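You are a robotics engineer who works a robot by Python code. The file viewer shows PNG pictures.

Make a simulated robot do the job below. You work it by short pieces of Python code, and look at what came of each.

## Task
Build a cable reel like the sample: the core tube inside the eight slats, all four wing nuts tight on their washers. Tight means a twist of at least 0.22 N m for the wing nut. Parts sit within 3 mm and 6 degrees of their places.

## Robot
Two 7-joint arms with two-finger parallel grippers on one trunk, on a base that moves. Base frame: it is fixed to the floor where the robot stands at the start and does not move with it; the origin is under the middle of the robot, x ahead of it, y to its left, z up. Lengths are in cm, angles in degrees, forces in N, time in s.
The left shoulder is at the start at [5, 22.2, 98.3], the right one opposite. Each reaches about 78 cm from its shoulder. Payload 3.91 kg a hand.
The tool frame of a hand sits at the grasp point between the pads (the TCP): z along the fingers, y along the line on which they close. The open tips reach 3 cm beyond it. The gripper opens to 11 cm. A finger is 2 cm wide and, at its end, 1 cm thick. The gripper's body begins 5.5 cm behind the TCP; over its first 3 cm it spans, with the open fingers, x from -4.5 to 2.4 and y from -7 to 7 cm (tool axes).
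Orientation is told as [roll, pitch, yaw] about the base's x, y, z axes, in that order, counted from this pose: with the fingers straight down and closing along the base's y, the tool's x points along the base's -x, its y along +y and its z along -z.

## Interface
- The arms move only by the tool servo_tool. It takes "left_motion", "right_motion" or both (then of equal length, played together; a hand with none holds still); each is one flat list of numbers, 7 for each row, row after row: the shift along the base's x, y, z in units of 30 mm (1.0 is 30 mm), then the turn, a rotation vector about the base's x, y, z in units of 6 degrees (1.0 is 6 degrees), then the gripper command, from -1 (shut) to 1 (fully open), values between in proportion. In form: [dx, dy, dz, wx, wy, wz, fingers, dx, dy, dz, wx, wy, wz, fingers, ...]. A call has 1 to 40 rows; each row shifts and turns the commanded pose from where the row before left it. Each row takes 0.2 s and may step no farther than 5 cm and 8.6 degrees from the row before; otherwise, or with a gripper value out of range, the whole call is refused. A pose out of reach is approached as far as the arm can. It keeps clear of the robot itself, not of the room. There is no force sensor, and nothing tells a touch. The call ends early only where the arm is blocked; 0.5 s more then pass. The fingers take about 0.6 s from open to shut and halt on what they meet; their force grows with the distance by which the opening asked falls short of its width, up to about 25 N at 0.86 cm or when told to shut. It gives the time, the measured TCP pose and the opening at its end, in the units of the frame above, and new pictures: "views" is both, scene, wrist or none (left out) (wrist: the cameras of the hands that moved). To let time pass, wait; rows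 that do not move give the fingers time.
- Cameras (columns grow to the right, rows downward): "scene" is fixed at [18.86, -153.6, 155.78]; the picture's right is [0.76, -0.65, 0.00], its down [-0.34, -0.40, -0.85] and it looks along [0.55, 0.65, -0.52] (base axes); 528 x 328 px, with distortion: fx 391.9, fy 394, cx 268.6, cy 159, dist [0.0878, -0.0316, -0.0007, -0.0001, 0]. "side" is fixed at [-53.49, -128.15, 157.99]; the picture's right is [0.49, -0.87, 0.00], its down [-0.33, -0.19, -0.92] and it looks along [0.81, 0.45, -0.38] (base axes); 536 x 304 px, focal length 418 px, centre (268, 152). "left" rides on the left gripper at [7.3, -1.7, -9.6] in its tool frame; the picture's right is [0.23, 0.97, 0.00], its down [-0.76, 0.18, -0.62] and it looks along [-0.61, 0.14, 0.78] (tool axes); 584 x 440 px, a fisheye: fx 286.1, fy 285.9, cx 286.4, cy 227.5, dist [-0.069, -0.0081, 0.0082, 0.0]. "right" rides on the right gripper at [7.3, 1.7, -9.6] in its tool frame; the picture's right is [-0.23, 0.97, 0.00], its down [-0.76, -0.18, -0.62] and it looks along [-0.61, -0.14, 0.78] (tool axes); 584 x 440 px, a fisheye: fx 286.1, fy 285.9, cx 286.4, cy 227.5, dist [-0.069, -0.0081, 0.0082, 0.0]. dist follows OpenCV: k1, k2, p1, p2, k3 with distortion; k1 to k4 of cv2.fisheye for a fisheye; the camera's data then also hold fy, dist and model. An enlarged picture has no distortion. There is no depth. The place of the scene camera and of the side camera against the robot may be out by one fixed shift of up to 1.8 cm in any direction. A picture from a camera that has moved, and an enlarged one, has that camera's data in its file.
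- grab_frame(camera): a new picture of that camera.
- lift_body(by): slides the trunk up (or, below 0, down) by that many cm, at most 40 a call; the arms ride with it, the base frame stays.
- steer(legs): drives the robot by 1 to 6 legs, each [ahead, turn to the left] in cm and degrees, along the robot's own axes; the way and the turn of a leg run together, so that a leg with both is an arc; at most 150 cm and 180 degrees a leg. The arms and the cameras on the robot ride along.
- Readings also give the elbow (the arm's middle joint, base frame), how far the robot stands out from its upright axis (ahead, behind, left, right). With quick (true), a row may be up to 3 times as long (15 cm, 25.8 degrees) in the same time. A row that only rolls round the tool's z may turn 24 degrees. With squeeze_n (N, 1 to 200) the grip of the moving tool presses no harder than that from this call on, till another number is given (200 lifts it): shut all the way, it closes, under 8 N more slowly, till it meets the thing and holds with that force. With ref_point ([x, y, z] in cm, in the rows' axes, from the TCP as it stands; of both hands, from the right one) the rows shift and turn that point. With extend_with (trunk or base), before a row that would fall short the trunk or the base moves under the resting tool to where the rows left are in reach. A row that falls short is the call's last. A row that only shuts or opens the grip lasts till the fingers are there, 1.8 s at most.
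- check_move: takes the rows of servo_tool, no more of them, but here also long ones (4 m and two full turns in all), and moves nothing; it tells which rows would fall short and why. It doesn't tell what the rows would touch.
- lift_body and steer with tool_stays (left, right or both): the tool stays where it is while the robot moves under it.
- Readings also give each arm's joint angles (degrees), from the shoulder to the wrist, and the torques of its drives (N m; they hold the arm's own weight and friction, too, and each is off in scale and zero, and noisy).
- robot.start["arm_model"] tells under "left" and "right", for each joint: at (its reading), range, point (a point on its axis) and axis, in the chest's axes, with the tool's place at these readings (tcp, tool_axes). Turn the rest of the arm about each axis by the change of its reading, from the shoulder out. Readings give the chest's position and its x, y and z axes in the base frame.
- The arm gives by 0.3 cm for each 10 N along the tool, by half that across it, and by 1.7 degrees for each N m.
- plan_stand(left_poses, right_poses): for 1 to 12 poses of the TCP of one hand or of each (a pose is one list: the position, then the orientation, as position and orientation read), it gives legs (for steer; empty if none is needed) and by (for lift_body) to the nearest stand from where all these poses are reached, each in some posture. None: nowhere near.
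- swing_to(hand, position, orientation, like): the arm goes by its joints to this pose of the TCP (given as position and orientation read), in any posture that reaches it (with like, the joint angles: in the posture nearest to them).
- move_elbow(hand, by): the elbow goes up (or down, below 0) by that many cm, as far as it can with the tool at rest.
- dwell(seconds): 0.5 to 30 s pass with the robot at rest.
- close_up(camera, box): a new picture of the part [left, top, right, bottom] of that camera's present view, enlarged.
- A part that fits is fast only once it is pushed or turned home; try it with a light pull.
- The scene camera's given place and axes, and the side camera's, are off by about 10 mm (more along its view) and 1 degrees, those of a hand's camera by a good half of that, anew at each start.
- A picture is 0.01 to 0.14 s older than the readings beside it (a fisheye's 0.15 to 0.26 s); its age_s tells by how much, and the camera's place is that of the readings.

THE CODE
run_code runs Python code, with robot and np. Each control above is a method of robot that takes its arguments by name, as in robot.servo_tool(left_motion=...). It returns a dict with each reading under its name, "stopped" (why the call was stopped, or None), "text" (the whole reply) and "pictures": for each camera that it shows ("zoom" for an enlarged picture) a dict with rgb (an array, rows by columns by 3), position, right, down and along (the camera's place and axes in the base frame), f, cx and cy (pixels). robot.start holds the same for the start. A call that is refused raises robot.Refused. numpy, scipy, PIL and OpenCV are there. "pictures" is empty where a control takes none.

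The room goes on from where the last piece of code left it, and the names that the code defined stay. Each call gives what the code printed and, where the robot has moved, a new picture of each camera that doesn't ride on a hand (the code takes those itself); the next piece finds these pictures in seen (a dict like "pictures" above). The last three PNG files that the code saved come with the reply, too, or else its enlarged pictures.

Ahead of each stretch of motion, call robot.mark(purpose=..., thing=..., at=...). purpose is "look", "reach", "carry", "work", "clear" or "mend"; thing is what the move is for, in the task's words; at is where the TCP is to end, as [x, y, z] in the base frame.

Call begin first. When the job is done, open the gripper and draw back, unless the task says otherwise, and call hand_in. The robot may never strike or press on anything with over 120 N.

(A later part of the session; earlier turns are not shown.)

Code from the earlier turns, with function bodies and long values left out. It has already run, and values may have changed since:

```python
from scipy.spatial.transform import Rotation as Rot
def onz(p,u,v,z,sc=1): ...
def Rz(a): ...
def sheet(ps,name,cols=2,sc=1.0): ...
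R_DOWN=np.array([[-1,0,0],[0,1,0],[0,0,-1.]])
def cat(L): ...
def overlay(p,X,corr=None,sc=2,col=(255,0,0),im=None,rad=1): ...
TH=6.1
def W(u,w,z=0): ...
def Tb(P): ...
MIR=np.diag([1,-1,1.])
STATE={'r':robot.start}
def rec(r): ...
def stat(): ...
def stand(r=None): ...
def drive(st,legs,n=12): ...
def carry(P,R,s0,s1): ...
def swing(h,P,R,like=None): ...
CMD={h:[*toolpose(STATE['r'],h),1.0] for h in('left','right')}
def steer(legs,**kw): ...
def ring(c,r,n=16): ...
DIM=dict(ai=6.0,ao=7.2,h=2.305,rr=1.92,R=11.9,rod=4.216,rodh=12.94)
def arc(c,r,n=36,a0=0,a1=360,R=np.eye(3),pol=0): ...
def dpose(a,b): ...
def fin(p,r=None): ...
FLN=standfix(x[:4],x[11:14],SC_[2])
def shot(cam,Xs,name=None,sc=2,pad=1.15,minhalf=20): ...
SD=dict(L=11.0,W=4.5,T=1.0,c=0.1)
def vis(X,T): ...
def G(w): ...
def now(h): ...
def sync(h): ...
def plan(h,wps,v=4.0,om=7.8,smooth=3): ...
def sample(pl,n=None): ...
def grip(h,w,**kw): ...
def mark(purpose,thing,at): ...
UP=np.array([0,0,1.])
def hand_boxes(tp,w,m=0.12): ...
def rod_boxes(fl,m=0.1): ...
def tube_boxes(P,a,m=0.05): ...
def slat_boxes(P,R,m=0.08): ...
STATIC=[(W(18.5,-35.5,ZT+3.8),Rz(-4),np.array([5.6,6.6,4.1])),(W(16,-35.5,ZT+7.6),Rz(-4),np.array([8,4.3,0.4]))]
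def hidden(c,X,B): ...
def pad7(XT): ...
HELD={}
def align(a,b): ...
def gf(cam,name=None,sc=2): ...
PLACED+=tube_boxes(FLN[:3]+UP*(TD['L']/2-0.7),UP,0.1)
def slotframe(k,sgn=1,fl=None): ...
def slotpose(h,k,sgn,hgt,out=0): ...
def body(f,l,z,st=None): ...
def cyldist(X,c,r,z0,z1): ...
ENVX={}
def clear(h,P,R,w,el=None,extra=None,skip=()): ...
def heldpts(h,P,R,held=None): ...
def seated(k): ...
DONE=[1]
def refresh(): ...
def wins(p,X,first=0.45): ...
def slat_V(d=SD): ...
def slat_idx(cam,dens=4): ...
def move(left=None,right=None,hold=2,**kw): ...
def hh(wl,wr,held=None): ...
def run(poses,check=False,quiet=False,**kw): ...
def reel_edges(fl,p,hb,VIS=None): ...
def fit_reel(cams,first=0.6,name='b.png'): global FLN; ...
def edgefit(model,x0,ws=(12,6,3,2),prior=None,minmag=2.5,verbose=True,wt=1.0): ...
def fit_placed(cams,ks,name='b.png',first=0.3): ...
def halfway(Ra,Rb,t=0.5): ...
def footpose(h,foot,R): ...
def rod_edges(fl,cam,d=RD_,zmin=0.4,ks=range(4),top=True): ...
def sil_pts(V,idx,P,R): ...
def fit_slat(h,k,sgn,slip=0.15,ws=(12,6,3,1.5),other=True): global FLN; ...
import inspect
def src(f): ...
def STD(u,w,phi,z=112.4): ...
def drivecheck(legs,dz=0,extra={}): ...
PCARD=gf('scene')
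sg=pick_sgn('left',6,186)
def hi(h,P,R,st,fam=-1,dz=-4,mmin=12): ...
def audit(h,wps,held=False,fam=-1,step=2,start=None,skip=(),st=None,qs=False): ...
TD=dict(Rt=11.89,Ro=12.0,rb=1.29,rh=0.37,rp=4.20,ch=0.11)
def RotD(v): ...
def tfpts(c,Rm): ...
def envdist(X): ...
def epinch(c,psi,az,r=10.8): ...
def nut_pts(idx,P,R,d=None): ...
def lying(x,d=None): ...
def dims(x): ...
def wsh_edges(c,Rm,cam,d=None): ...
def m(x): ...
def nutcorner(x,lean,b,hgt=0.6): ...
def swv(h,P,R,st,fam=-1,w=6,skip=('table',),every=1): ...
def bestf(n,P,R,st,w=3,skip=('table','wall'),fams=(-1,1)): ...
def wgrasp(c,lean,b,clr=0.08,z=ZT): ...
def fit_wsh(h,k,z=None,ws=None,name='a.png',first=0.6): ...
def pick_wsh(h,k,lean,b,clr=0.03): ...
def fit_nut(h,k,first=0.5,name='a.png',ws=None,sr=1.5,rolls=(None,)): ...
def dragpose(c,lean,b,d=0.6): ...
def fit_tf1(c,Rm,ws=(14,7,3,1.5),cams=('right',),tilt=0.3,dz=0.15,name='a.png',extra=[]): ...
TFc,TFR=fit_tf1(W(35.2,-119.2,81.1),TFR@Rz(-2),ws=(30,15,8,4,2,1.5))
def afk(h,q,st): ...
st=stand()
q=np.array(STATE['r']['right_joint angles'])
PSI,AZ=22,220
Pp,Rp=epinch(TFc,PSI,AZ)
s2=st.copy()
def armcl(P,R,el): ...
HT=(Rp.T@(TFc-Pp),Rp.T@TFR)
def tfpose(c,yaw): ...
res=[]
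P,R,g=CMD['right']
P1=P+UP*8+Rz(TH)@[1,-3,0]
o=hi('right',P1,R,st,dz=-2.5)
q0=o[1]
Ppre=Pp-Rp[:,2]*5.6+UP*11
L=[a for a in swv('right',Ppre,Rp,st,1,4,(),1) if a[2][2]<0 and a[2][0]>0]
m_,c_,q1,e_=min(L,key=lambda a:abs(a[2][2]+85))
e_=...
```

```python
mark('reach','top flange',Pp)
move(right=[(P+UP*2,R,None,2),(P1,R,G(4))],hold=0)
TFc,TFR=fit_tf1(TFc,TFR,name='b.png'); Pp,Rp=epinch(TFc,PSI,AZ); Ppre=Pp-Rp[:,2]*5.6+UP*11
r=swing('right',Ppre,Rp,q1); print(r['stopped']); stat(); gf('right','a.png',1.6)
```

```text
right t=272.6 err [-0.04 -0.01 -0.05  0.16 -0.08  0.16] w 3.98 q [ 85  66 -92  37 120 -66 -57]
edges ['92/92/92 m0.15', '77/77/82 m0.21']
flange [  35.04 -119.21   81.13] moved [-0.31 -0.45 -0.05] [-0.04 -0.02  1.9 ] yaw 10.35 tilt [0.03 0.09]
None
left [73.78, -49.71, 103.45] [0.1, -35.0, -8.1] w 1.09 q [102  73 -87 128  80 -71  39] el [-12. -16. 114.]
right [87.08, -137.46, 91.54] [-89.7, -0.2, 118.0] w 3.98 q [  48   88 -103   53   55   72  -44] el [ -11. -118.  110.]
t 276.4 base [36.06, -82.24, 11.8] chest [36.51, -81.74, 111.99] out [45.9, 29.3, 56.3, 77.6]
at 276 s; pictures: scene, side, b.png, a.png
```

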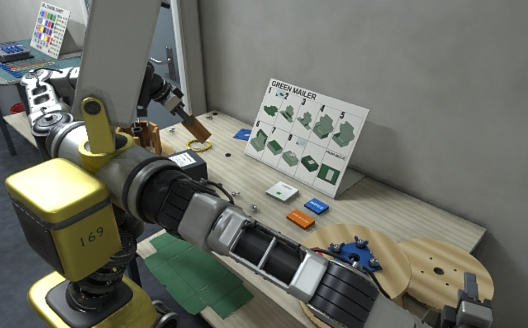

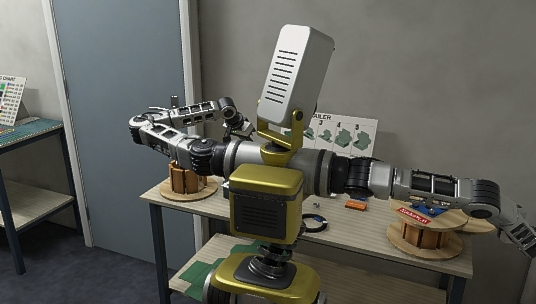

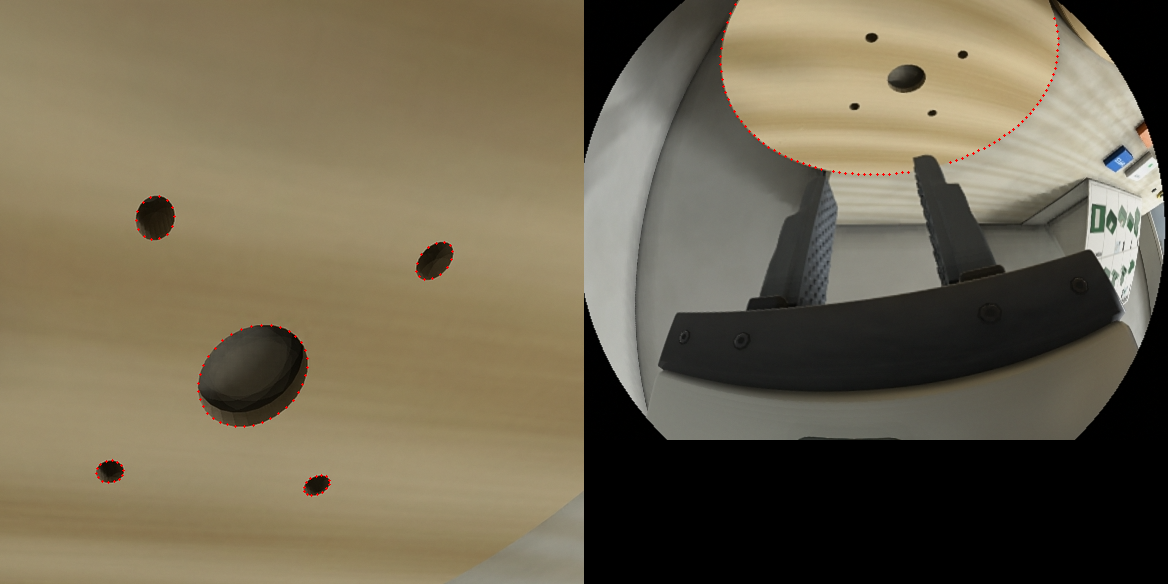

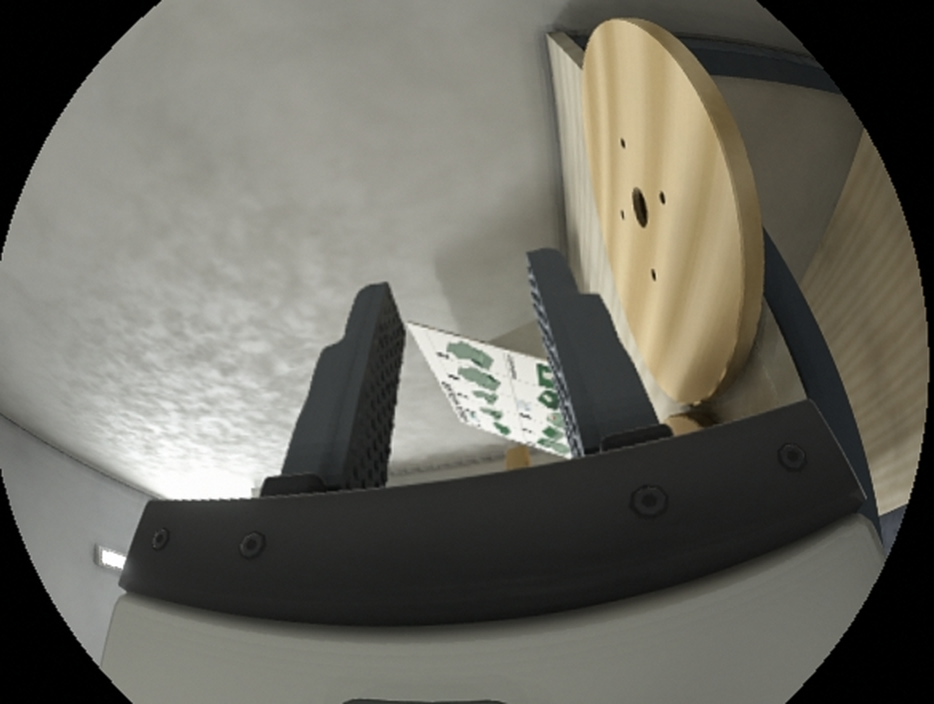

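```python
P,R=now('right'); el=np.array(STATE['r']['right_elbow']); print(clear('right',P-UP*11,R,4,el-UP*11),armcl(P-UP*11,R,el-UP*11))
s2=stand(); s2[2]-=11; o=hi('left',*now('left'),s2,mmin=20); print(o[0],o[1].round(),Tb(o[2]))
assert o[0]>5
r=rec(robot.lift_body(by=-10.9,tool_stays='left')); print(r['stopped']); stat()
for h in('left','right'): sync(h)
sheet([gf('right'),shot('scene',[W(5,-121,80),W(50,-121,80),W(30,-138,75),W(30,-108,85)])],'a.png',sc=1.3)
```

```text
(2.1, 'tf') {'table': np.float64(4.4), 'sample': np.float64(6.5)}
19.687115535601265 [ 93.  62. -54. 118.  89. -95.  35.] [ -7.338 -17.946 102.89 ]
None
left [73.76, -49.74, 103.46] [0.1, -35.0, -8.1] w 1.09 q [114  66 -79 118  94 -85  35] el [-10. -17. 107.]
right [87.02, -137.66, 80.56] [-89.8, -0.2, 118.0] w 3.98 q [  47   88 -102   53   55   73  -44] el [ -11. -118.   99.]
t 278.8 base [36.06, -82.24, 11.8] chest [36.56, -81.77, 101.16] out [45.8, 29.3, 55.2, 77.6]
at 279 s; pictures: scene, side, a.png
```

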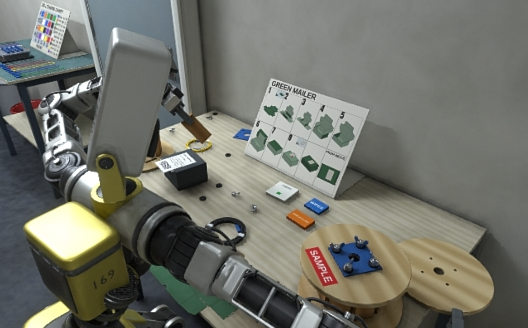

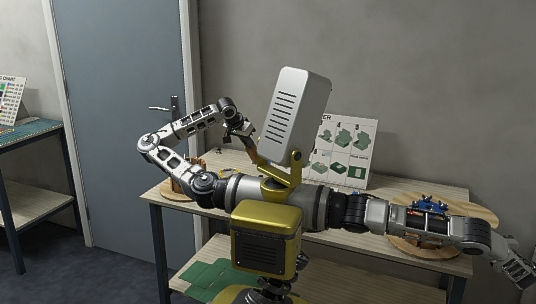

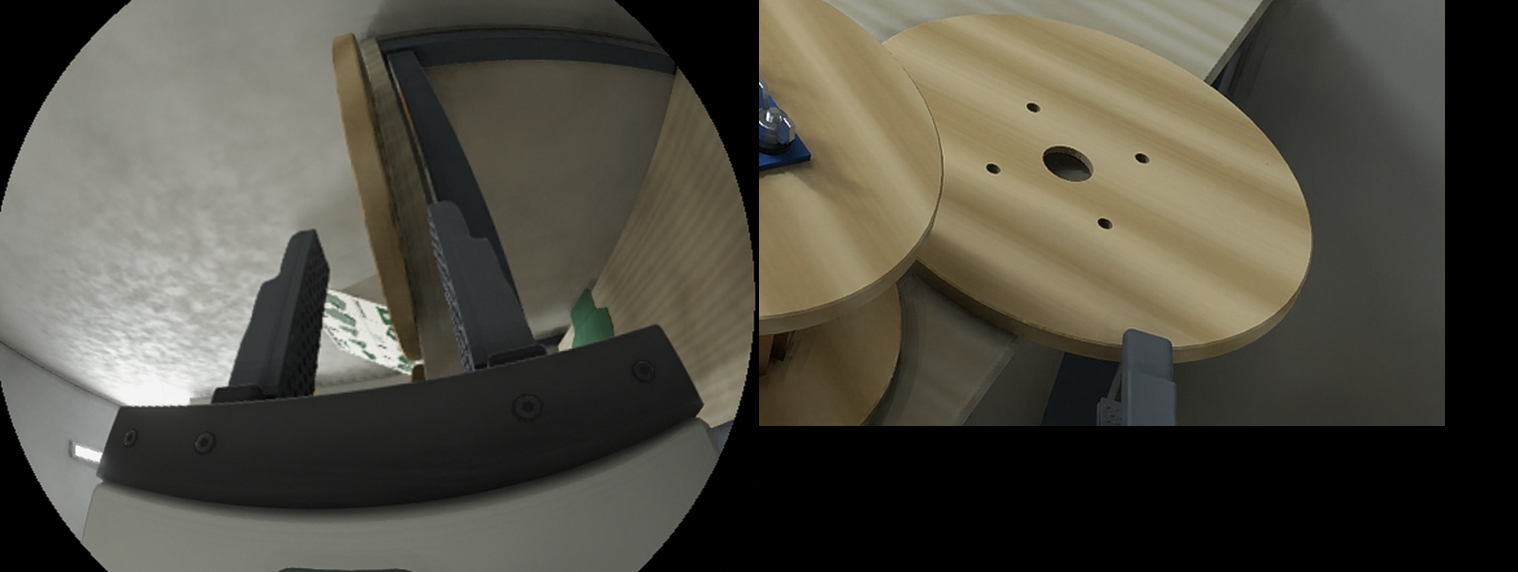

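```python
Pp,Rp=epinch(TFc,PSI,AZ); Pp=Pp-Rp[:,2]*0.35+UP*0.05
print('tip corner radii',[np.linalg.norm((Pp+Rp@[a,0,3]-TFc)[:2]).round(2) for a in(-1,1)],Tb(Pp+Rp@[-1,0,3]))
o=hi('right',Pp,Rp,stand(),1,dz=-3); print(o[0],o[1].round(),armcl(Pp,Rp,o[2]))
move(right=[(Pp,Rp,G(3.0),1.8)],smooth=2,check='go'); el=np.array(STATE['r']['right_elbow']); P,R=now('right'); print(Tb(el),armcl(P,R,el),R.T@(TFc-UP*0.6-P))
sheet([gf('right'),shot('scene',[W(5,-121,80),W(50,-121,80),W(30,-138,75),W(30,-108,85)])],'b.png',sc=1.3)
grip('right',0); print(STATE['r']['right_width'])
TFc,TFR=fit_tf1(TFc,TFR,cams=('scene',),tilt=1,dz=.3)
```

```text
tip corner radii [np.float64(7.97), np.float64(8.77)] [  28.852 -124.229   80.582]
21.13276715602231 [  72.   82. -126.   51.   58.   69.  -44.] {'table': np.float64(3.1), 'sample': np.float64(3.1)}
 right t=280.6 err [ 0.03  0.02 -0.16 -0.19 -0.14 -0.11] w 3.04 q [ 50  83 -98  51  51  66 -43]
[  -8.771 -117.835   97.39 ] {'table': np.float64(2.8), 'sample': np.float64(3.6)} [-3.351 -0.117 10.582]
 right t=281.2 err [ 0.02 -0.07 -0.01 -0.07 -0.22 -0.23] w 1.2 q [ 50  83 -98  51  51  66 -42]
1.2
edges ['92/92/92 m0.09', '51/55/65 m0.14']
flange [  34.75 -119.22   80.73] moved [-0.29 -0.04 -0.4 ] [ 0.38 -0.11 -0.16] yaw 10.19 tilt [-0.08 -0.28]
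at 281 s; pictures: scene, side, b.png, a.png
```

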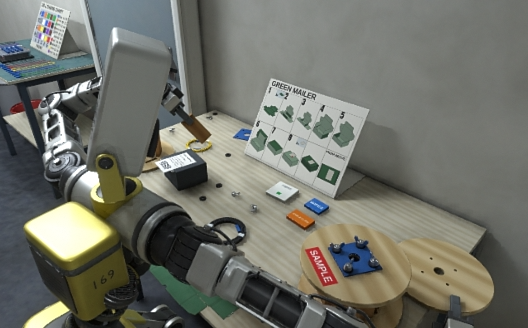

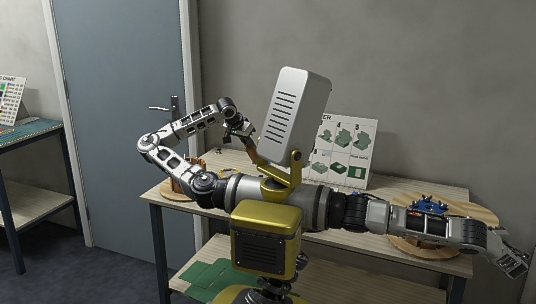

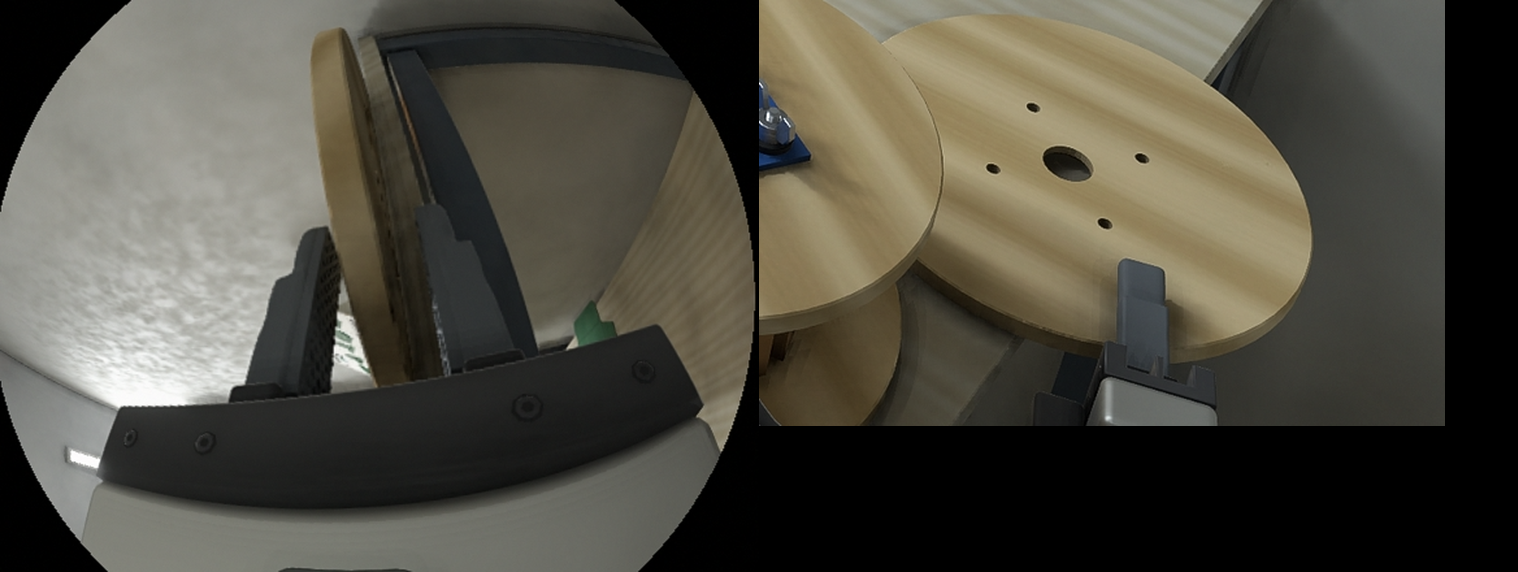

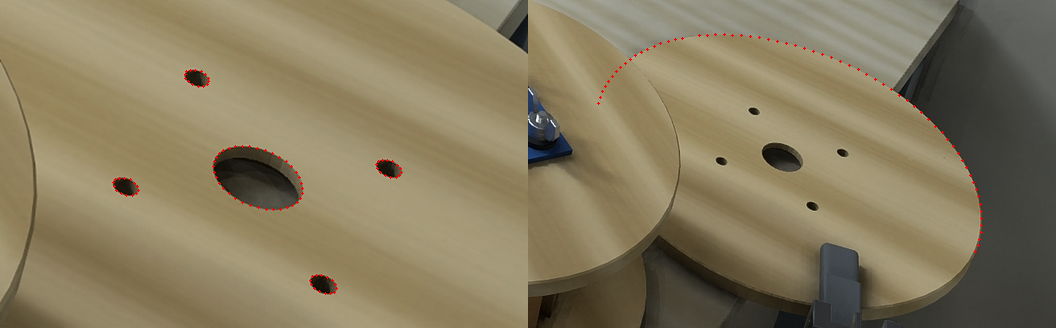

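```python
P,R=now('right'); HT=(np.array([-3.351,-0.6,10.582]),R.T@Rz(10.3)); HT=(HT[0],align(HT[1][:,2],np.array([0,-1.,0]))@HT[1])
c_s,R_s=TFc.copy(),TFR.copy(); Pc,Rc,g=CMD['right']; d=UP*2.5+Rz(TH)[:,0]*0.6
mark('carry','top flange',tfpose(np.r_[FLN[:2],92],FLN[3])[0])
run({'right':[(Pc+d*t,Rc,-1) for t in(0.12,0.4,0.75,1,1,1)]})
c1,R1=fit_tf1(c_s+d,R_s,ws=(24,12,6,3,1.5),cams=('scene',),tilt=3,dz=.5); P1,Rn=now('right'); print('hand moved',(P1-P).round(2),'flange moved',(c1-c_s).round(2),dpose((P1,Rn),(P,R)).round(2))
a=fin(gf('side')); b=fin(gf('scene'))
print('teal table',[Tb(onz(a,u,v,80,2.4)).round() for u,v in((140,300),(0,345),(105,283))],Tb(onz(b,220,152,80,2.4)).round())
gf('right','b.png',1.5)
```

```text
right t=283.3 err [-0.03  0.16 -0.2  -0.31 -0.32 -0.19] w 1.2 q [ 53  86 -96  55  47  62 -41]
edges ['91/92/92 m0.12', '53/57/65 m0.15']
flange [  35.41 -118.95   82.93] moved [ 0.03  0.27 -0.3 ] [-0.56 -0.3  -0.  ] yaw 10.19 tilt [-0.38  0.28]
hand moved [0.54 0.3  2.31] flange moved [0.63 0.34 2.2 ] [ 0.54  0.3   2.31 -0.25 -0.1   0.04]
teal table [array([ 54., 104.,  80.]), array([ 18., 106.,  80.]), array([ 61., 124.,  80.])] [ 53. 105.  80.]
at 283 s; pictures: scene, side, a.png, b.png
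```

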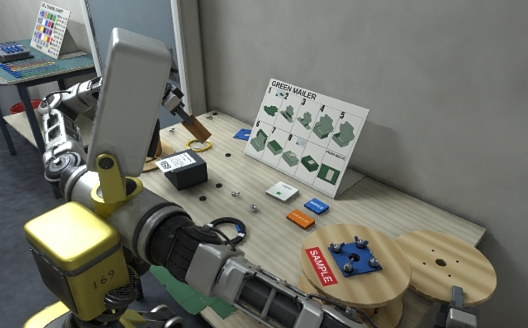

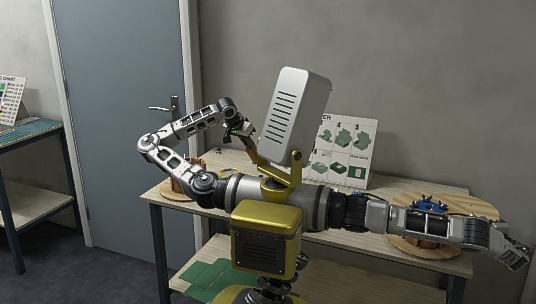

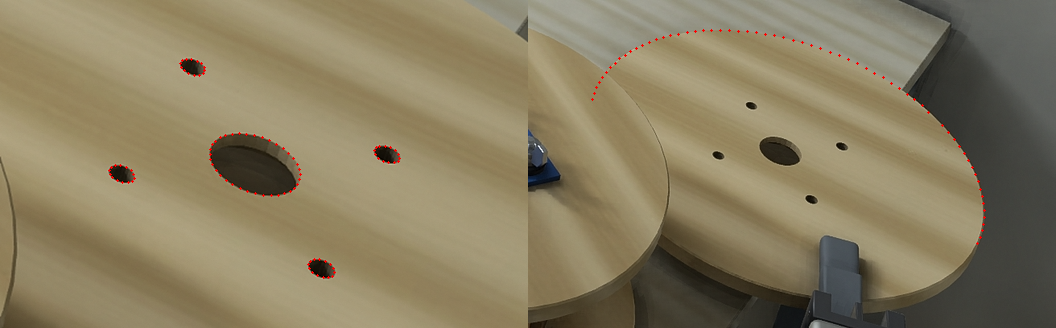

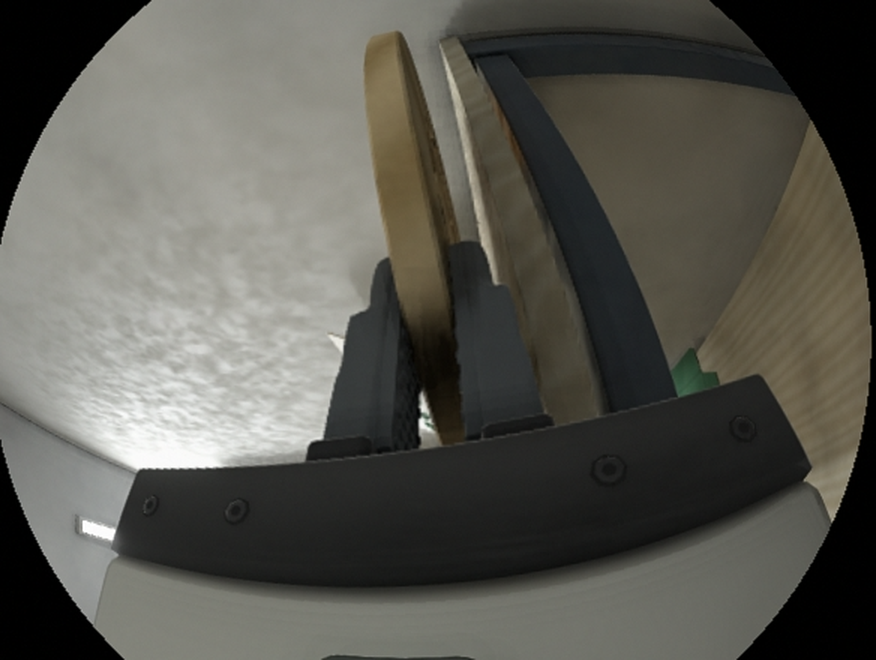

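```python
del ENVX['tf']
def tfnow(): P,R=now('right'); return P+R@HT[0],R@HT[1]
def tf_held(P,R): return tfpts(P+R@HT[0],R@HT[1])
print({k:round(v.min(),1) for k,v in envdist(tf_held(*now('right'))+UP*6.5).items() if v.min()<8})
r=rec(robot.lift_body(by=15.5)); print(r['stopped']); stat(); st=stand()
for h in('left','right'): sync(h)
def audit_tf(wps,fam=1,st=None,step=2):
    st=stand() if st is None else st; ps=sample(plan('right',wps)); out=[]
    for P,R,g in ps[::step]+[ps[-1]]:
        o=hi('right',P,R,st,fam,mmin=20); c=clear('right',P,R,1.2,None if o is None else o[2],tf_held(P,R))
        out.append('%d/%s%s'%(-1 if o is None else o[0],c[0],c[1][:2])+(str(o[1][4:].round().astype(int)) if o else ''))
    print(' '.join(out))
RS=STD(-31,-8,-30,st[2]); yawb=FLN[3]-RS[3]+st[3]
c0,R0=tfnow()
for cb_,dy in(((50,-22),0),((48,-26),-10),((48,-26),-20)):
    Pcar,Rcar=tfpose(body(*cb_,105),yawb+dy)
    wr=[tfpose(c0+UP*7.5,10.3)+(None,3),(Pcar,Rcar)]; print(cb_,dy,Tb(Pcar)); audit_tf(wr); move(right=wr,check=True)
```

```text
{'sample': np.float64(1.7)}
None
left [73.88, -49.77, 119.01] [0.1, -34.9, -8.1] w 1.09 q [114  66 -79 118  94 -85  35] el [-10. -17. 123.]
right [92.37, -134.68, 98.36] [-90.1, 0.3, 118.1] w 1.2 q [  58   86 -101   55   48   63  -41] el [ -10. -118.  114.]
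t 285.9 base [36.06, -82.24, 11.8] chest [36.35, -81.74, 116.64] out [47.1, 29.3, 55.2, 76.0]
(50, -22) 0 [ 25.296 -95.019 104.4  ]
49/6.0sa[ 35  58 -35] 24/7.3sa[ 17  52 -24] 19/6.4sa[  4  47 -15] 22/3.6sa[ 18  45 -27] 24/2.0sa[ -2  40 -14] 27/1.6sa[  9  37 -25] 38/1.4sa[ 12  35 -28] 38/1.4sa[ 12  35 -28]
15 rows: every row is in reach
(48, -26) -10 [ 21.928 -98.401 104.4  ]
49/6.0sa[ 35  58 -35] 23/7.2sa[ 17  51 -24] 25/6.2sa[ 20  47 -26] 21/2.6sa[ 13  40 -25] 19/1.8sa[ 13  34 -28] 21/1.5sa[ 23  31 -39] 19/1.4sa[ 22  30 -40]
14 rows: every row is in reach
(48, -26) -20 [ 20.328 -97.314 104.4  ]
49/6.0sa[ 35  58 -35] 21/7.2sa[ 17  51 -23] 20/5.9sa[ 15  42 -23] 23/2.2sa[ 15  33 -28] 30/1.8sa[ 38  27 -52] 19/1.5sa[ 47  20 -66] 17/1.4sa[ 50  18 -70]
14 rows: every row is in reach
at 286 s; pictures: scene, side
```

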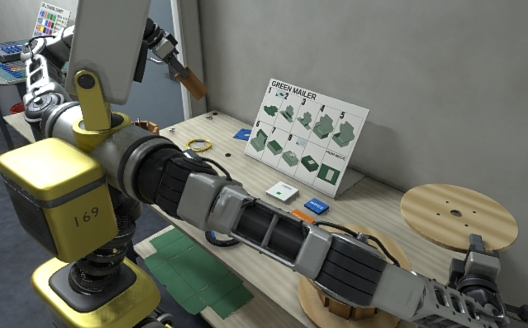

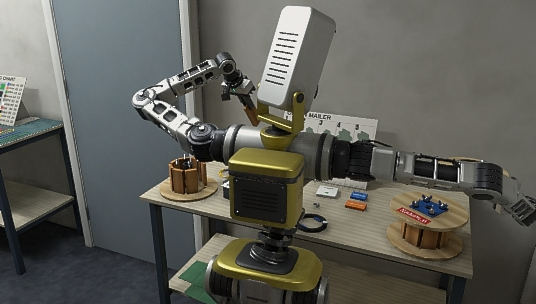

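```python
Pcar,Rcar=tfpose(body(49,-19,108.5),yawb+3); wr=[tfpose(c0+UP*10,10.3)+(None,3),(Pcar,Rcar,None,3.5)]; audit_tf(wr)
Ps,Rs=slotpose('left',6,sg,16,-1.0); Pc,Rc=carry(Ps,Rs,RS,st); foot=Pc+Rc@(HELD['left'][0]-HELD['left'][1][:,0]*SD['L']/2)
wl=[footpose('left',foot,halfway(CMD['left'][1],Rc,0.8))]; audit('left',wl,True); hh(wl,wr)
move(left=wl,right=wr,check='go'); stat()
legs=[[0,101],[16.5,-17],[29,0],[14,38],[0,-158]]
drivecheck(legs,0,extra={'left':heldpts('left',*now('left'),None),'right':tf_held(*now('right'))})
```

```text
49/6.0sa[ 35  59 -35] 24/7.7sa[ 17  52 -23] 19/9.5sa[  0  48 -10] 19/8.0sa[  3  45 -12] 24/5.4sa[  7  42 -16] 20/5.1sa[  6  39 -17] 21/5.0sa[ -1  36 -12] 33/4.9sa[ -1  33 -13] 32/5.0sa[  6  32 -19]
left 11/18.8 13/16.6 13/14.1 11/12.8 12/12.2 12/12.2
hand-hand [79.5, 75.2, 68.7, 59.9, 51.5, 44.9, 38.3, 32.9]
 left t=289.9 err [-0.07  0.07 -0.06 -0.03 -0.25 -0.21] w 1.09 q [107  36 -90 105  99 -94  90]
 right t=289.9 err [ 0.02  0.04  0.26  0.22 -0.15  0.28] w 1.2 q [ 63  91 -80 111  20  34 -31]
left [76.36, -61.42, 109.05] [-2.6, -6.8, 32.0] w 1.09 q [107  36 -90 105  99 -94  90] el [  3. -26. 124.]
right [86.27, -101.33, 108.09] [-90.2, 0.0, 152.7] w 1.2 q [ 63  91 -80 111  20  34 -31] el [ -11. -119.  116.]
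t 289.9 base [36.06, -82.24, 11.8] chest [36.44, -81.84, 116.72] out [47.5, 29.3, 43.9, 57.7]
end [-29.3  -9.3] -30.4 card [1.8 1.  0.4 0.4 0.5 0.5 2.6 1.8 1.8 2.5 3.9 2.5] other 1.8
left (2.6, 'rods') [9.7, 11.4, 32.2, 48.1, 45.6, 42.5, 39.7, 39.8, 41.7, 46.6, 55.0, 62.9, 64.4, 42.0, 16.4]
right (6.6, 'rods') [7.1, 10.6, 12.9, 8.2, 6.7, 6.6, 6.6, 8.2, 12.3, 15.5, 20.1, 28.2, 28.3, 11.8, 12.9]
at 290 s; pictures: scene, side
```

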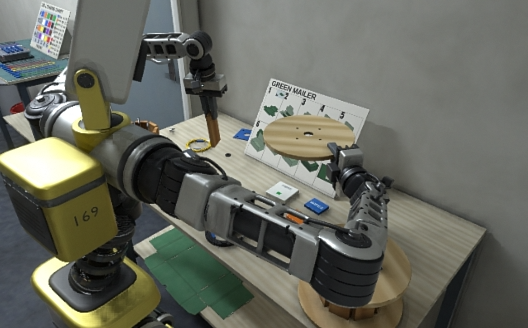

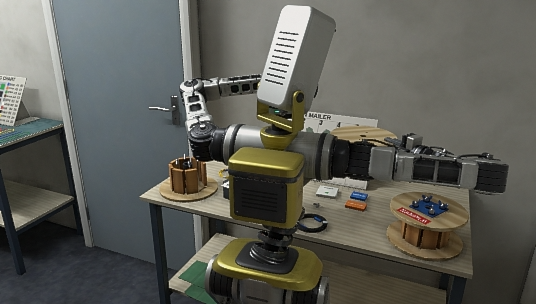

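```python
ex={'left':heldpts('left',*now('left'),None),'right':tf_held(*now('right'))}
drivecheck([[0,109],[16,-19],[44,0],[0,-126]],0,ex)
mark('carry','slat and top flange',Ps)
r=steer([[0,109]]); print(r['stopped']); stat()
ex={'left':heldpts('left',*now('left'),None),'right':tf_held(*now('right'))}; ph=stand()[3]-TH
drivecheck([[16,94.5-ph],[44,0],[0,-124.5]],0,ex); gf('right','a.png',1.2)
```

```text
end [-31.3  -8.4] -30.4 card [6.8 5.  3.8 3.1 2.6 1.9 2.6 1.8 1.8 2.5 6.7 6.1] other 1.8
left (2.6, 'rods') [9.6, 12.8, 36.2, 53.0, 50.9, 48.1, 45.8, 47.7, 53.1, 54.7, 34.2, 11.9]
right (6.6, 'rods') [7.2, 10.9, 10.2, 9.5, 8.5, 7.7, 7.8, 11.4, 15.4, 16.0, 6.8, 13.0]
stand [-22.901 -67.579 116.72 ] 114.7
None
left [4.05, -50.87, 109.01] [-2.4, -7.0, 141.4] w 1.09 q [107  36 -89 105  99 -94  90] el [-70. -57. 124.]
right [38.69, -28.33, 108.19] [-89.9, 0.0, -98.2] w 1.2 q [ 63  91 -80 111  20  34 -30] el [ 22. -40. 116.]
t 294.9 base [36.18, -82.05, 120.5] chest [36.41, -81.83, 116.72] out [47.5, 29.3, 43.8, 57.7]
end [-30.4  -8.3] -30.0 card [6.1 4.6 3.4 2.8 2.5 1.9 2.9 2.3 2.5 3.4 5.8 5.2] other 2.1
left (2.7, 'rods') [53.1, 50.7, 47.5, 44.9, 46.6, 52.0, 53.8, 33.9, 11.9]
right (6.7, 'rods') [9.6, 8.6, 7.3, 7.3, 11.3, 15.3, 16.0, 7.0, 13.0]
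at 295 s; pictures: scene, side, a.png
```

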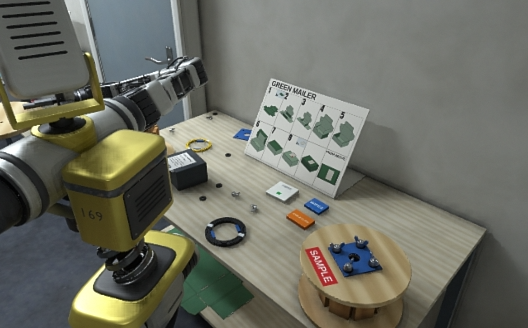

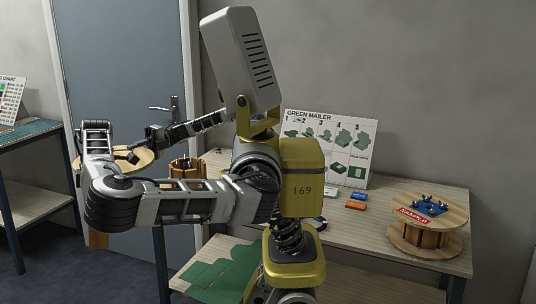

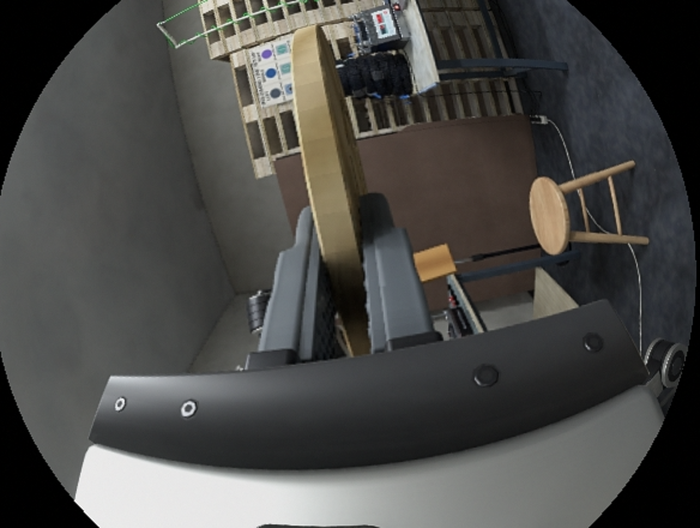

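```python
best_=[]
for a,b,phi in [(a,b,phi) for a in(94.5,97,100) for b in(44,49,54) for phi in(-22,-30,-36)]:
    p_=drive(stand(),[[16,a-ph],[b,0]])[-1]; s=np.array([p_[0],p_[1],stand()[2],phi+TH])
    ol=hi('left',*slotpose('left',6,sg,0),s,mmin=25); os_=[hi('right',*tfpose(np.r_[FLN[:2],hgt],FLN[3]),s,1,dz=-4,mmin=15) for hgt in(97,92)]
    if ol and all(os_): best_.append((int(min(ol[0],*[o[0] for o in os_])),a,b,phi,Tb(s[:3])[:2].round(),ol[1].round(),os_[1][1].round()))
best_.sort(key=lambda a:-a[0])
for b_ in best_[:8]: print(b_)
```

```text
(17, 94.5, 49, -30, array([-31.,  -3.]), array([ 83.,  23., -88.,  86.,  84., -88.,  94.]), array([  74.,   28., -130.,  115.,  122.,   62., -142.]))
(17, 100, 49, -22, array([-36.,  -4.]), array([ 82.,  10., -85.,  64.,  81., -90.,  77.]), array([  76.,   29., -130.,  111.,  126.,   65., -139.]))
(16, 94.5, 49, -36, array([-31.,  -3.]), array([ 81.,  32., -87.,  93.,  83., -89.,  98.]), array([  76.,   21., -130.,  111.,  122.,   59., -139.]))
(16, 97, 54, -30, array([-34.,   1.]), array([ 82.,  12., -86.,  67.,  82., -89.,  85.]), array([  78.,   31., -130.,  108.,  118.,   56., -131.]))
(16, 97, 54, -36, array([-34.,   1.]), array([ 82.,  22., -85.,  76.,  82., -90.,  90.]), array([  79.,   23., -130.,  104.,  117.,   53., -128.]))
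(16, 100, 44, -22, array([-35.,  -9.]), array([ 83.,  20., -88.,  79.,  84., -88.,  81.]), array([  75.,   20., -130.,  112.,  132.,   72., -144.]))
(15, 94.5, 44, -22, array([-30.,  -8.]), array([ 82.,  20., -87.,  89.,  82., -90.,  91.]), array([  71.,   26., -131.,  120.,  127.,   75., -150.]))
(15, 94.5, 44, -36, array([-30.,  -8.]), array([ 82.,  41., -89., 104.,  84., -88.,  99.]), array([  75.,   13., -131.,  112.,  129.,   66., -144.]))
at 295 s; pictures: none, as the robot has not moved
```

```python
legs=[[16,96.5-ph],[48,0],[0,-125.5]]; drivecheck(legs,0,ex)
r=steer(legs); print(r['stopped']); stat()
for h in('left','right'): sync(h)
fit_reel(['left'],first=1.0); fit_placed(['left'],DONE)
a=gf('scene'); sheet([PCARD['rgb'][220:328,140:270],a['rgb'][220:328,140:270]],'c.png',sc=4)
```

```text
end [-32.6  -4.5] -29.0 card [7.5 5.5 4.1 3.4 2.8 2.  2.9 2.3 2.5 3.4 7.5 7. ] other 2.1
left (2.7, 'rods') [53.2, 51.3, 48.7, 46.7, 49.1, 55.7, 58.6, 38.4, 16.5]
right (6.7, 'rods') [9.6, 8.7, 8.0, 8.4, 11.9, 16.3, 17.1, 7.8, 13.0]
stand [-33.272  -5.023 116.72 ] -29.7
None
left [63.75, -27.03, 109.19] [-2.4, -6.9, -3.0] w 1.09 q [107  36 -89 105  99 -94  90] el [ 11.  14. 124.]
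right [48.76, -65.44, 108.08] [-89.9, 0.1, 117.5] w 1.2 q [ 63  91 -80 111  20  34 -30] el [-53. -53. 116.]
t 304.1 base [19.32, -20.5, -23.9] chest [19.45, -20.73, 116.72] out [47.5, 29.3, 43.7, 57.7]
edges ['50/55/55 m0.28']
reel [ 67.098 -25.13   81.153   7.031] moved [0.07 0.12 0.05 0.83]
Traceback (most recent call last):
  File "code166", line 4, in <module>
    fit_reel(['left'],first=1.0); fit_placed(['left'],DONE)
    ~~~~~~~~^^^^^^^^^^^^^^^^^^^^
  File "code78", line 25, in fit_reel
    x,sd,_=edgefit(m,FLN,wins(vs[0],FLN[:3],first),prior=lambda x:[(x[2]-FLN[2])/0.02]); print('reel',x,'moved',(x-FLN).round(2)); FLN=np.r_[x[:2],FLN[2],x[3]]; refresh()
                                                                                                                                                                 ~~~~~~~^^
  File "code67", line 4, in refresh
    PLACED[:]=tube_boxes(FLN[:3]+UP*(TD['L']/2-0.7),UP,0.1)+[b for k in DONE for b in seated(k)]
                                     ~~^^^^^
KeyError: 'L'
at 304 s; pictures: scene, side, 1051_zoom.png
```

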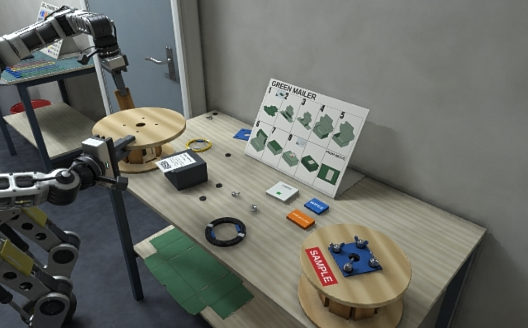

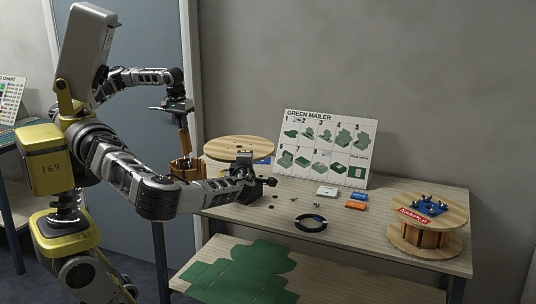

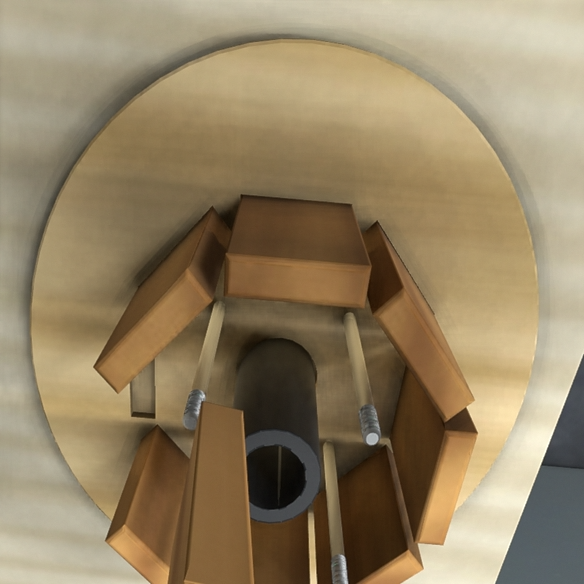

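```python
import types,re
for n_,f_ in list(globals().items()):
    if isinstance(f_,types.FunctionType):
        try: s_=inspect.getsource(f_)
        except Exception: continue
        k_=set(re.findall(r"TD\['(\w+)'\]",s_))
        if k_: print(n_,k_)
TD.update(L=11.1,r=1.89)
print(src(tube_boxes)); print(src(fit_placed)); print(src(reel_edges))
refresh(); fit_reel(['left'],first=0.5); fit_placed(['left'],DONE)
```

```text
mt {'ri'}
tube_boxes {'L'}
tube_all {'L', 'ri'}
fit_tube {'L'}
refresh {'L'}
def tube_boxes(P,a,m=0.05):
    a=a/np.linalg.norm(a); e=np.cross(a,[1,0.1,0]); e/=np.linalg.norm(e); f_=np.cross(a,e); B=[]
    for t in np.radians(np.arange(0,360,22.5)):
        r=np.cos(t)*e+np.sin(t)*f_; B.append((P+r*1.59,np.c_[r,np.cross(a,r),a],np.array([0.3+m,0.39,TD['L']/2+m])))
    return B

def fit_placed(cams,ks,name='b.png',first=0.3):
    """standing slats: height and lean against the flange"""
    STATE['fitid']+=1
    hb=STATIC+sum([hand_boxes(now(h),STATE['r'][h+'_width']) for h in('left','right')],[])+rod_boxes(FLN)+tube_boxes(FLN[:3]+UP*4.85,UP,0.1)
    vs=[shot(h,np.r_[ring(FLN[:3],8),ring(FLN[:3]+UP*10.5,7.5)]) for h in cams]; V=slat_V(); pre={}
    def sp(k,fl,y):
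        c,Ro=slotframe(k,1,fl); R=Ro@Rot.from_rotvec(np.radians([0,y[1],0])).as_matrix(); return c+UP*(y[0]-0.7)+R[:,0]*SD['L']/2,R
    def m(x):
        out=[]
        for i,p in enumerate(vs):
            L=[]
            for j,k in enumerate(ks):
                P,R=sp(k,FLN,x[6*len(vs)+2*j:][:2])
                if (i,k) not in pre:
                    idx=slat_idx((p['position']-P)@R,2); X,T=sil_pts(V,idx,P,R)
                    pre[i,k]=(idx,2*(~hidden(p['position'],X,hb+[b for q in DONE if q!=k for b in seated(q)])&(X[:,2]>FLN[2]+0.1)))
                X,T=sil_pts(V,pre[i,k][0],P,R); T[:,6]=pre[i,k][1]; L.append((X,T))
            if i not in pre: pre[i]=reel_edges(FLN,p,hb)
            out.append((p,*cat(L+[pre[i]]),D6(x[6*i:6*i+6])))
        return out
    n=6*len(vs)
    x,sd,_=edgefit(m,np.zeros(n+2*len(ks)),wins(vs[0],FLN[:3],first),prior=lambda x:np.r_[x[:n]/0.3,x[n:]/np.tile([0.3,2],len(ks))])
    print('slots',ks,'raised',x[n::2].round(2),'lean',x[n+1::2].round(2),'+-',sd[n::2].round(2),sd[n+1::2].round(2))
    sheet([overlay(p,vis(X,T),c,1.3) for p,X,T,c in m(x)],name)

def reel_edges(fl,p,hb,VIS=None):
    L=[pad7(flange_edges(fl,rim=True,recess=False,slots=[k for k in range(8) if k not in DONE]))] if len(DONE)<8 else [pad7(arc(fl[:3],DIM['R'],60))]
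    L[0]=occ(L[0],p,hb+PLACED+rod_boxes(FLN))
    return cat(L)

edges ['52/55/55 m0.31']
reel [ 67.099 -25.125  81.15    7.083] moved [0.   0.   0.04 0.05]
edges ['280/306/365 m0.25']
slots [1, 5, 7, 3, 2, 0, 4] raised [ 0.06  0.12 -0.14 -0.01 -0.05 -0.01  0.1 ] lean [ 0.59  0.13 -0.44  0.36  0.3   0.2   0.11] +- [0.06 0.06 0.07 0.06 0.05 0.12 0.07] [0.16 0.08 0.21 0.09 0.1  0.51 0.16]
at 304 s; pictures: b.png
```

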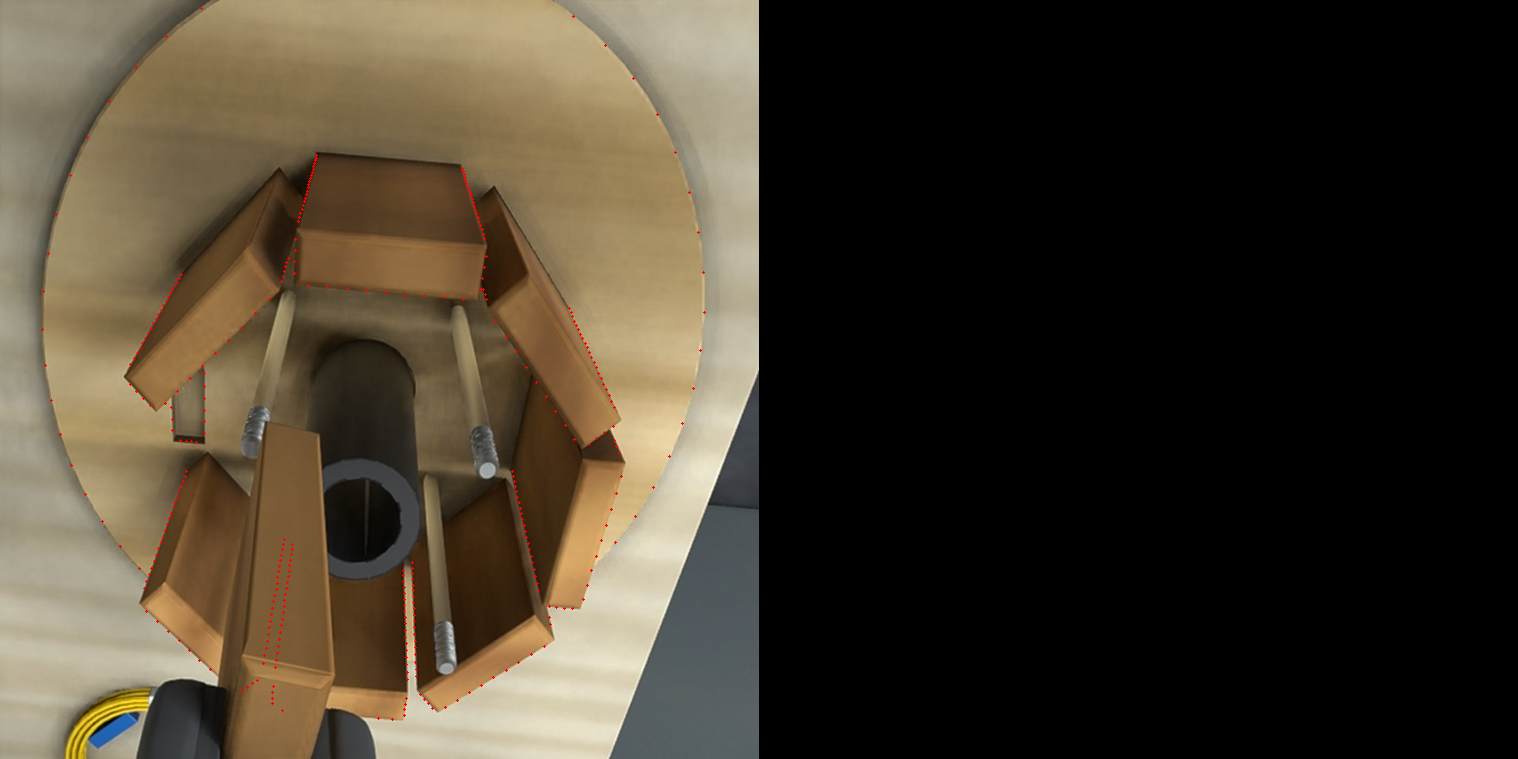

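```python
def reel_full(fl,p,hb,pre,ks=None,rods=True,zmin=0.4,rim=True):
    """rim, rods and slat outlines for the reel pose fl; pre caches what is visible"""
    ks=DONE if ks is None else ks; V=slat_V(); L=[]; key=id(p); first=key not in pre; Vis=[] if first else None; cam=p['position']
    if first: pre[key]={}
    for k in ks:
        c,Ro=slotframe(k,1,fl); P=c+UP*(SD['L']/2-0.7)
        if first: pre[key][k]=slat_idx((cam-P)@Ro,2)
        X,T=sil_pts(V,pre[key][k],P,Ro); T[:,6]=1; T[:,3:6]=0
        if first: Vis.append(~hidden(cam,X,hb+rod_boxes(fl)+tube_boxes(fl[:3]+UP*4.85,UP,0.1)+[b for q in DONE if q!=k for b in seated(q)])&(X[:,2]>fl[2]+0.1))
        L.append((X,T))
    if rods:
        X,T=rod_edges(fl,cam,zmin=zmin); L.append((X,T))
        if first: Vis.append((T[:,6]>0)&~hidden(cam,X,hb+PLACED))
    if rim:
        X,T=pad7(arc(fl[:3],DIM['R'],60,R=Rz(fl[3]))); L.append((X,T))
        if first: Vis.append(~hidden(cam,X,hb+PLACED+rod_boxes(fl))&(((X-fl[:3])*(X-cam))[:,:2].sum(1)>-20))
    X,T=cat(L)
    if first: pre[key]['v']=np.concatenate(Vis)*1.0
    T[:,6]=pre[key]['v']; return X,T
def fit_reel2(cams,first=0.4,name='b.png',extra=[]):
    global FLN
    STATE['fitid']+=1; hb=STATIC+sum([hand_boxes(now(h),STATE['r'][h+'_width']) for h in('left','right')],[])+list(extra); pre={}
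    vs=[shot(h,np.r_[ring(FLN[:3],9),ring(FLN[:3]+UP*11,7.5)]) for h in cams]
    m=lambda x:[(p,*reel_full(x,p,hb,pre),None) for p in vs]
    x,sd,_=edgefit(m,FLN,wins(vs[0],FLN[:3],first),prior=lambda x:[(x[2]-FLN[2])/0.1]); print('reel',x,'moved',(x-FLN).round(2),sd.round(2)); FLN=x.copy(); refresh()
    sheet([overlay(p,vis(X,T),None,1) for p,X,T,c in m(x)],name,cols=len(vs))
P,R=now('left'); pc,Rl=HELD['left']; fit_reel2(['left'],extra=slat_boxes(P+R@pc,R@Rl,0.15))
c,Ro=slotframe(6,sg); out=Ro[:,2]*sg; Rf=slotpose('left',6,sg,0)[1]
wl=[footpose('left',c+out*3+UP*15,halfway(R,Rf,0.8)),slotpose('left',6,sg,9,2.6),slotpose('left',6,sg,2.5,1.6)+(None,3)]
audit('left',wl,True); print(min(np.linalg.norm(tf_held(*now('right'))-P_,axis=1).min() for P_,_,_ in sample(plan('left',wl)))); move(left=wl,check=True)
```

```text
edges ['375/436/440 m0.31']
reel [ 67.161 -25.119  81.149   6.097] moved [ 0.06  0.01  0.04 -0.99] [0.   0.   0.01 0.03]
left 12/2.6ro 11/3.8sl 12/1.7sl 18/1.1sl 19/0.9sl
14.329759639829506
10 rows: every row is in reach
at 304 s; pictures: scene, side, b.png
```

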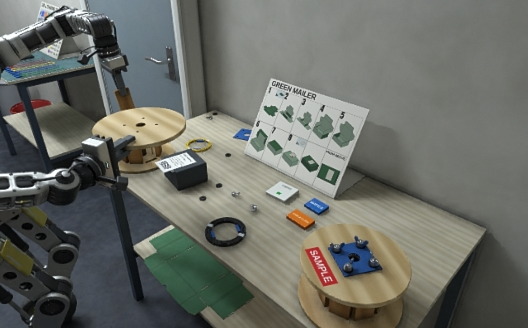

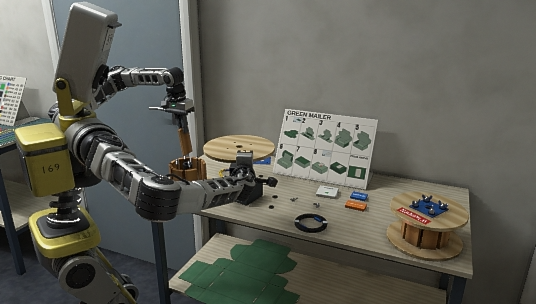

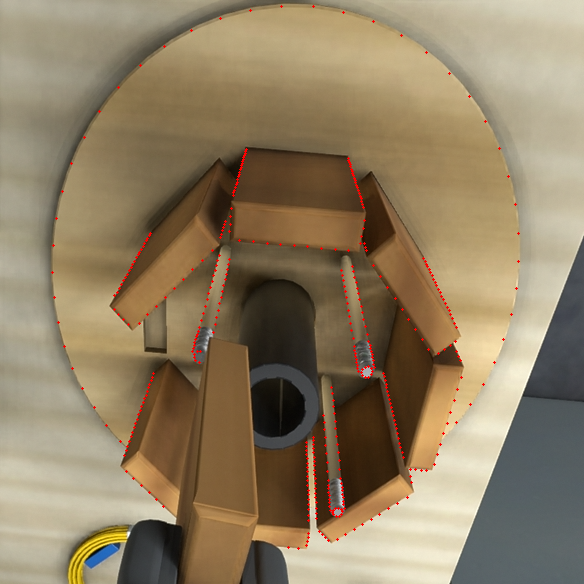

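```python
mark('carry','slat',slotpose('left',6,sg,-0.7)[0]); move(left=wl)
e,Rd,foot=fit_slat('left',6,sg,ws=(14,7,4,2,1.5),other=False)
```

```text
left t=306.2 err [ 0.15  0.02  0.11  0.03  0.03 -0.05] w 1.09 q [ 92  22 -97  81  93 -84  89]
edges ['244/265/271 m0.30', '131/141/271 m0.20']
foot (up,along,across) [2.736 0.017 1.534] rot [ 0.37  0.12 -0.11] slip [ 0.08  0.   -0.02 -0.13 -0.13  0.07] flange [ 67.23 -25.16  81.15   6.34]
at 306 s; pictures: scene, side, a.png
```

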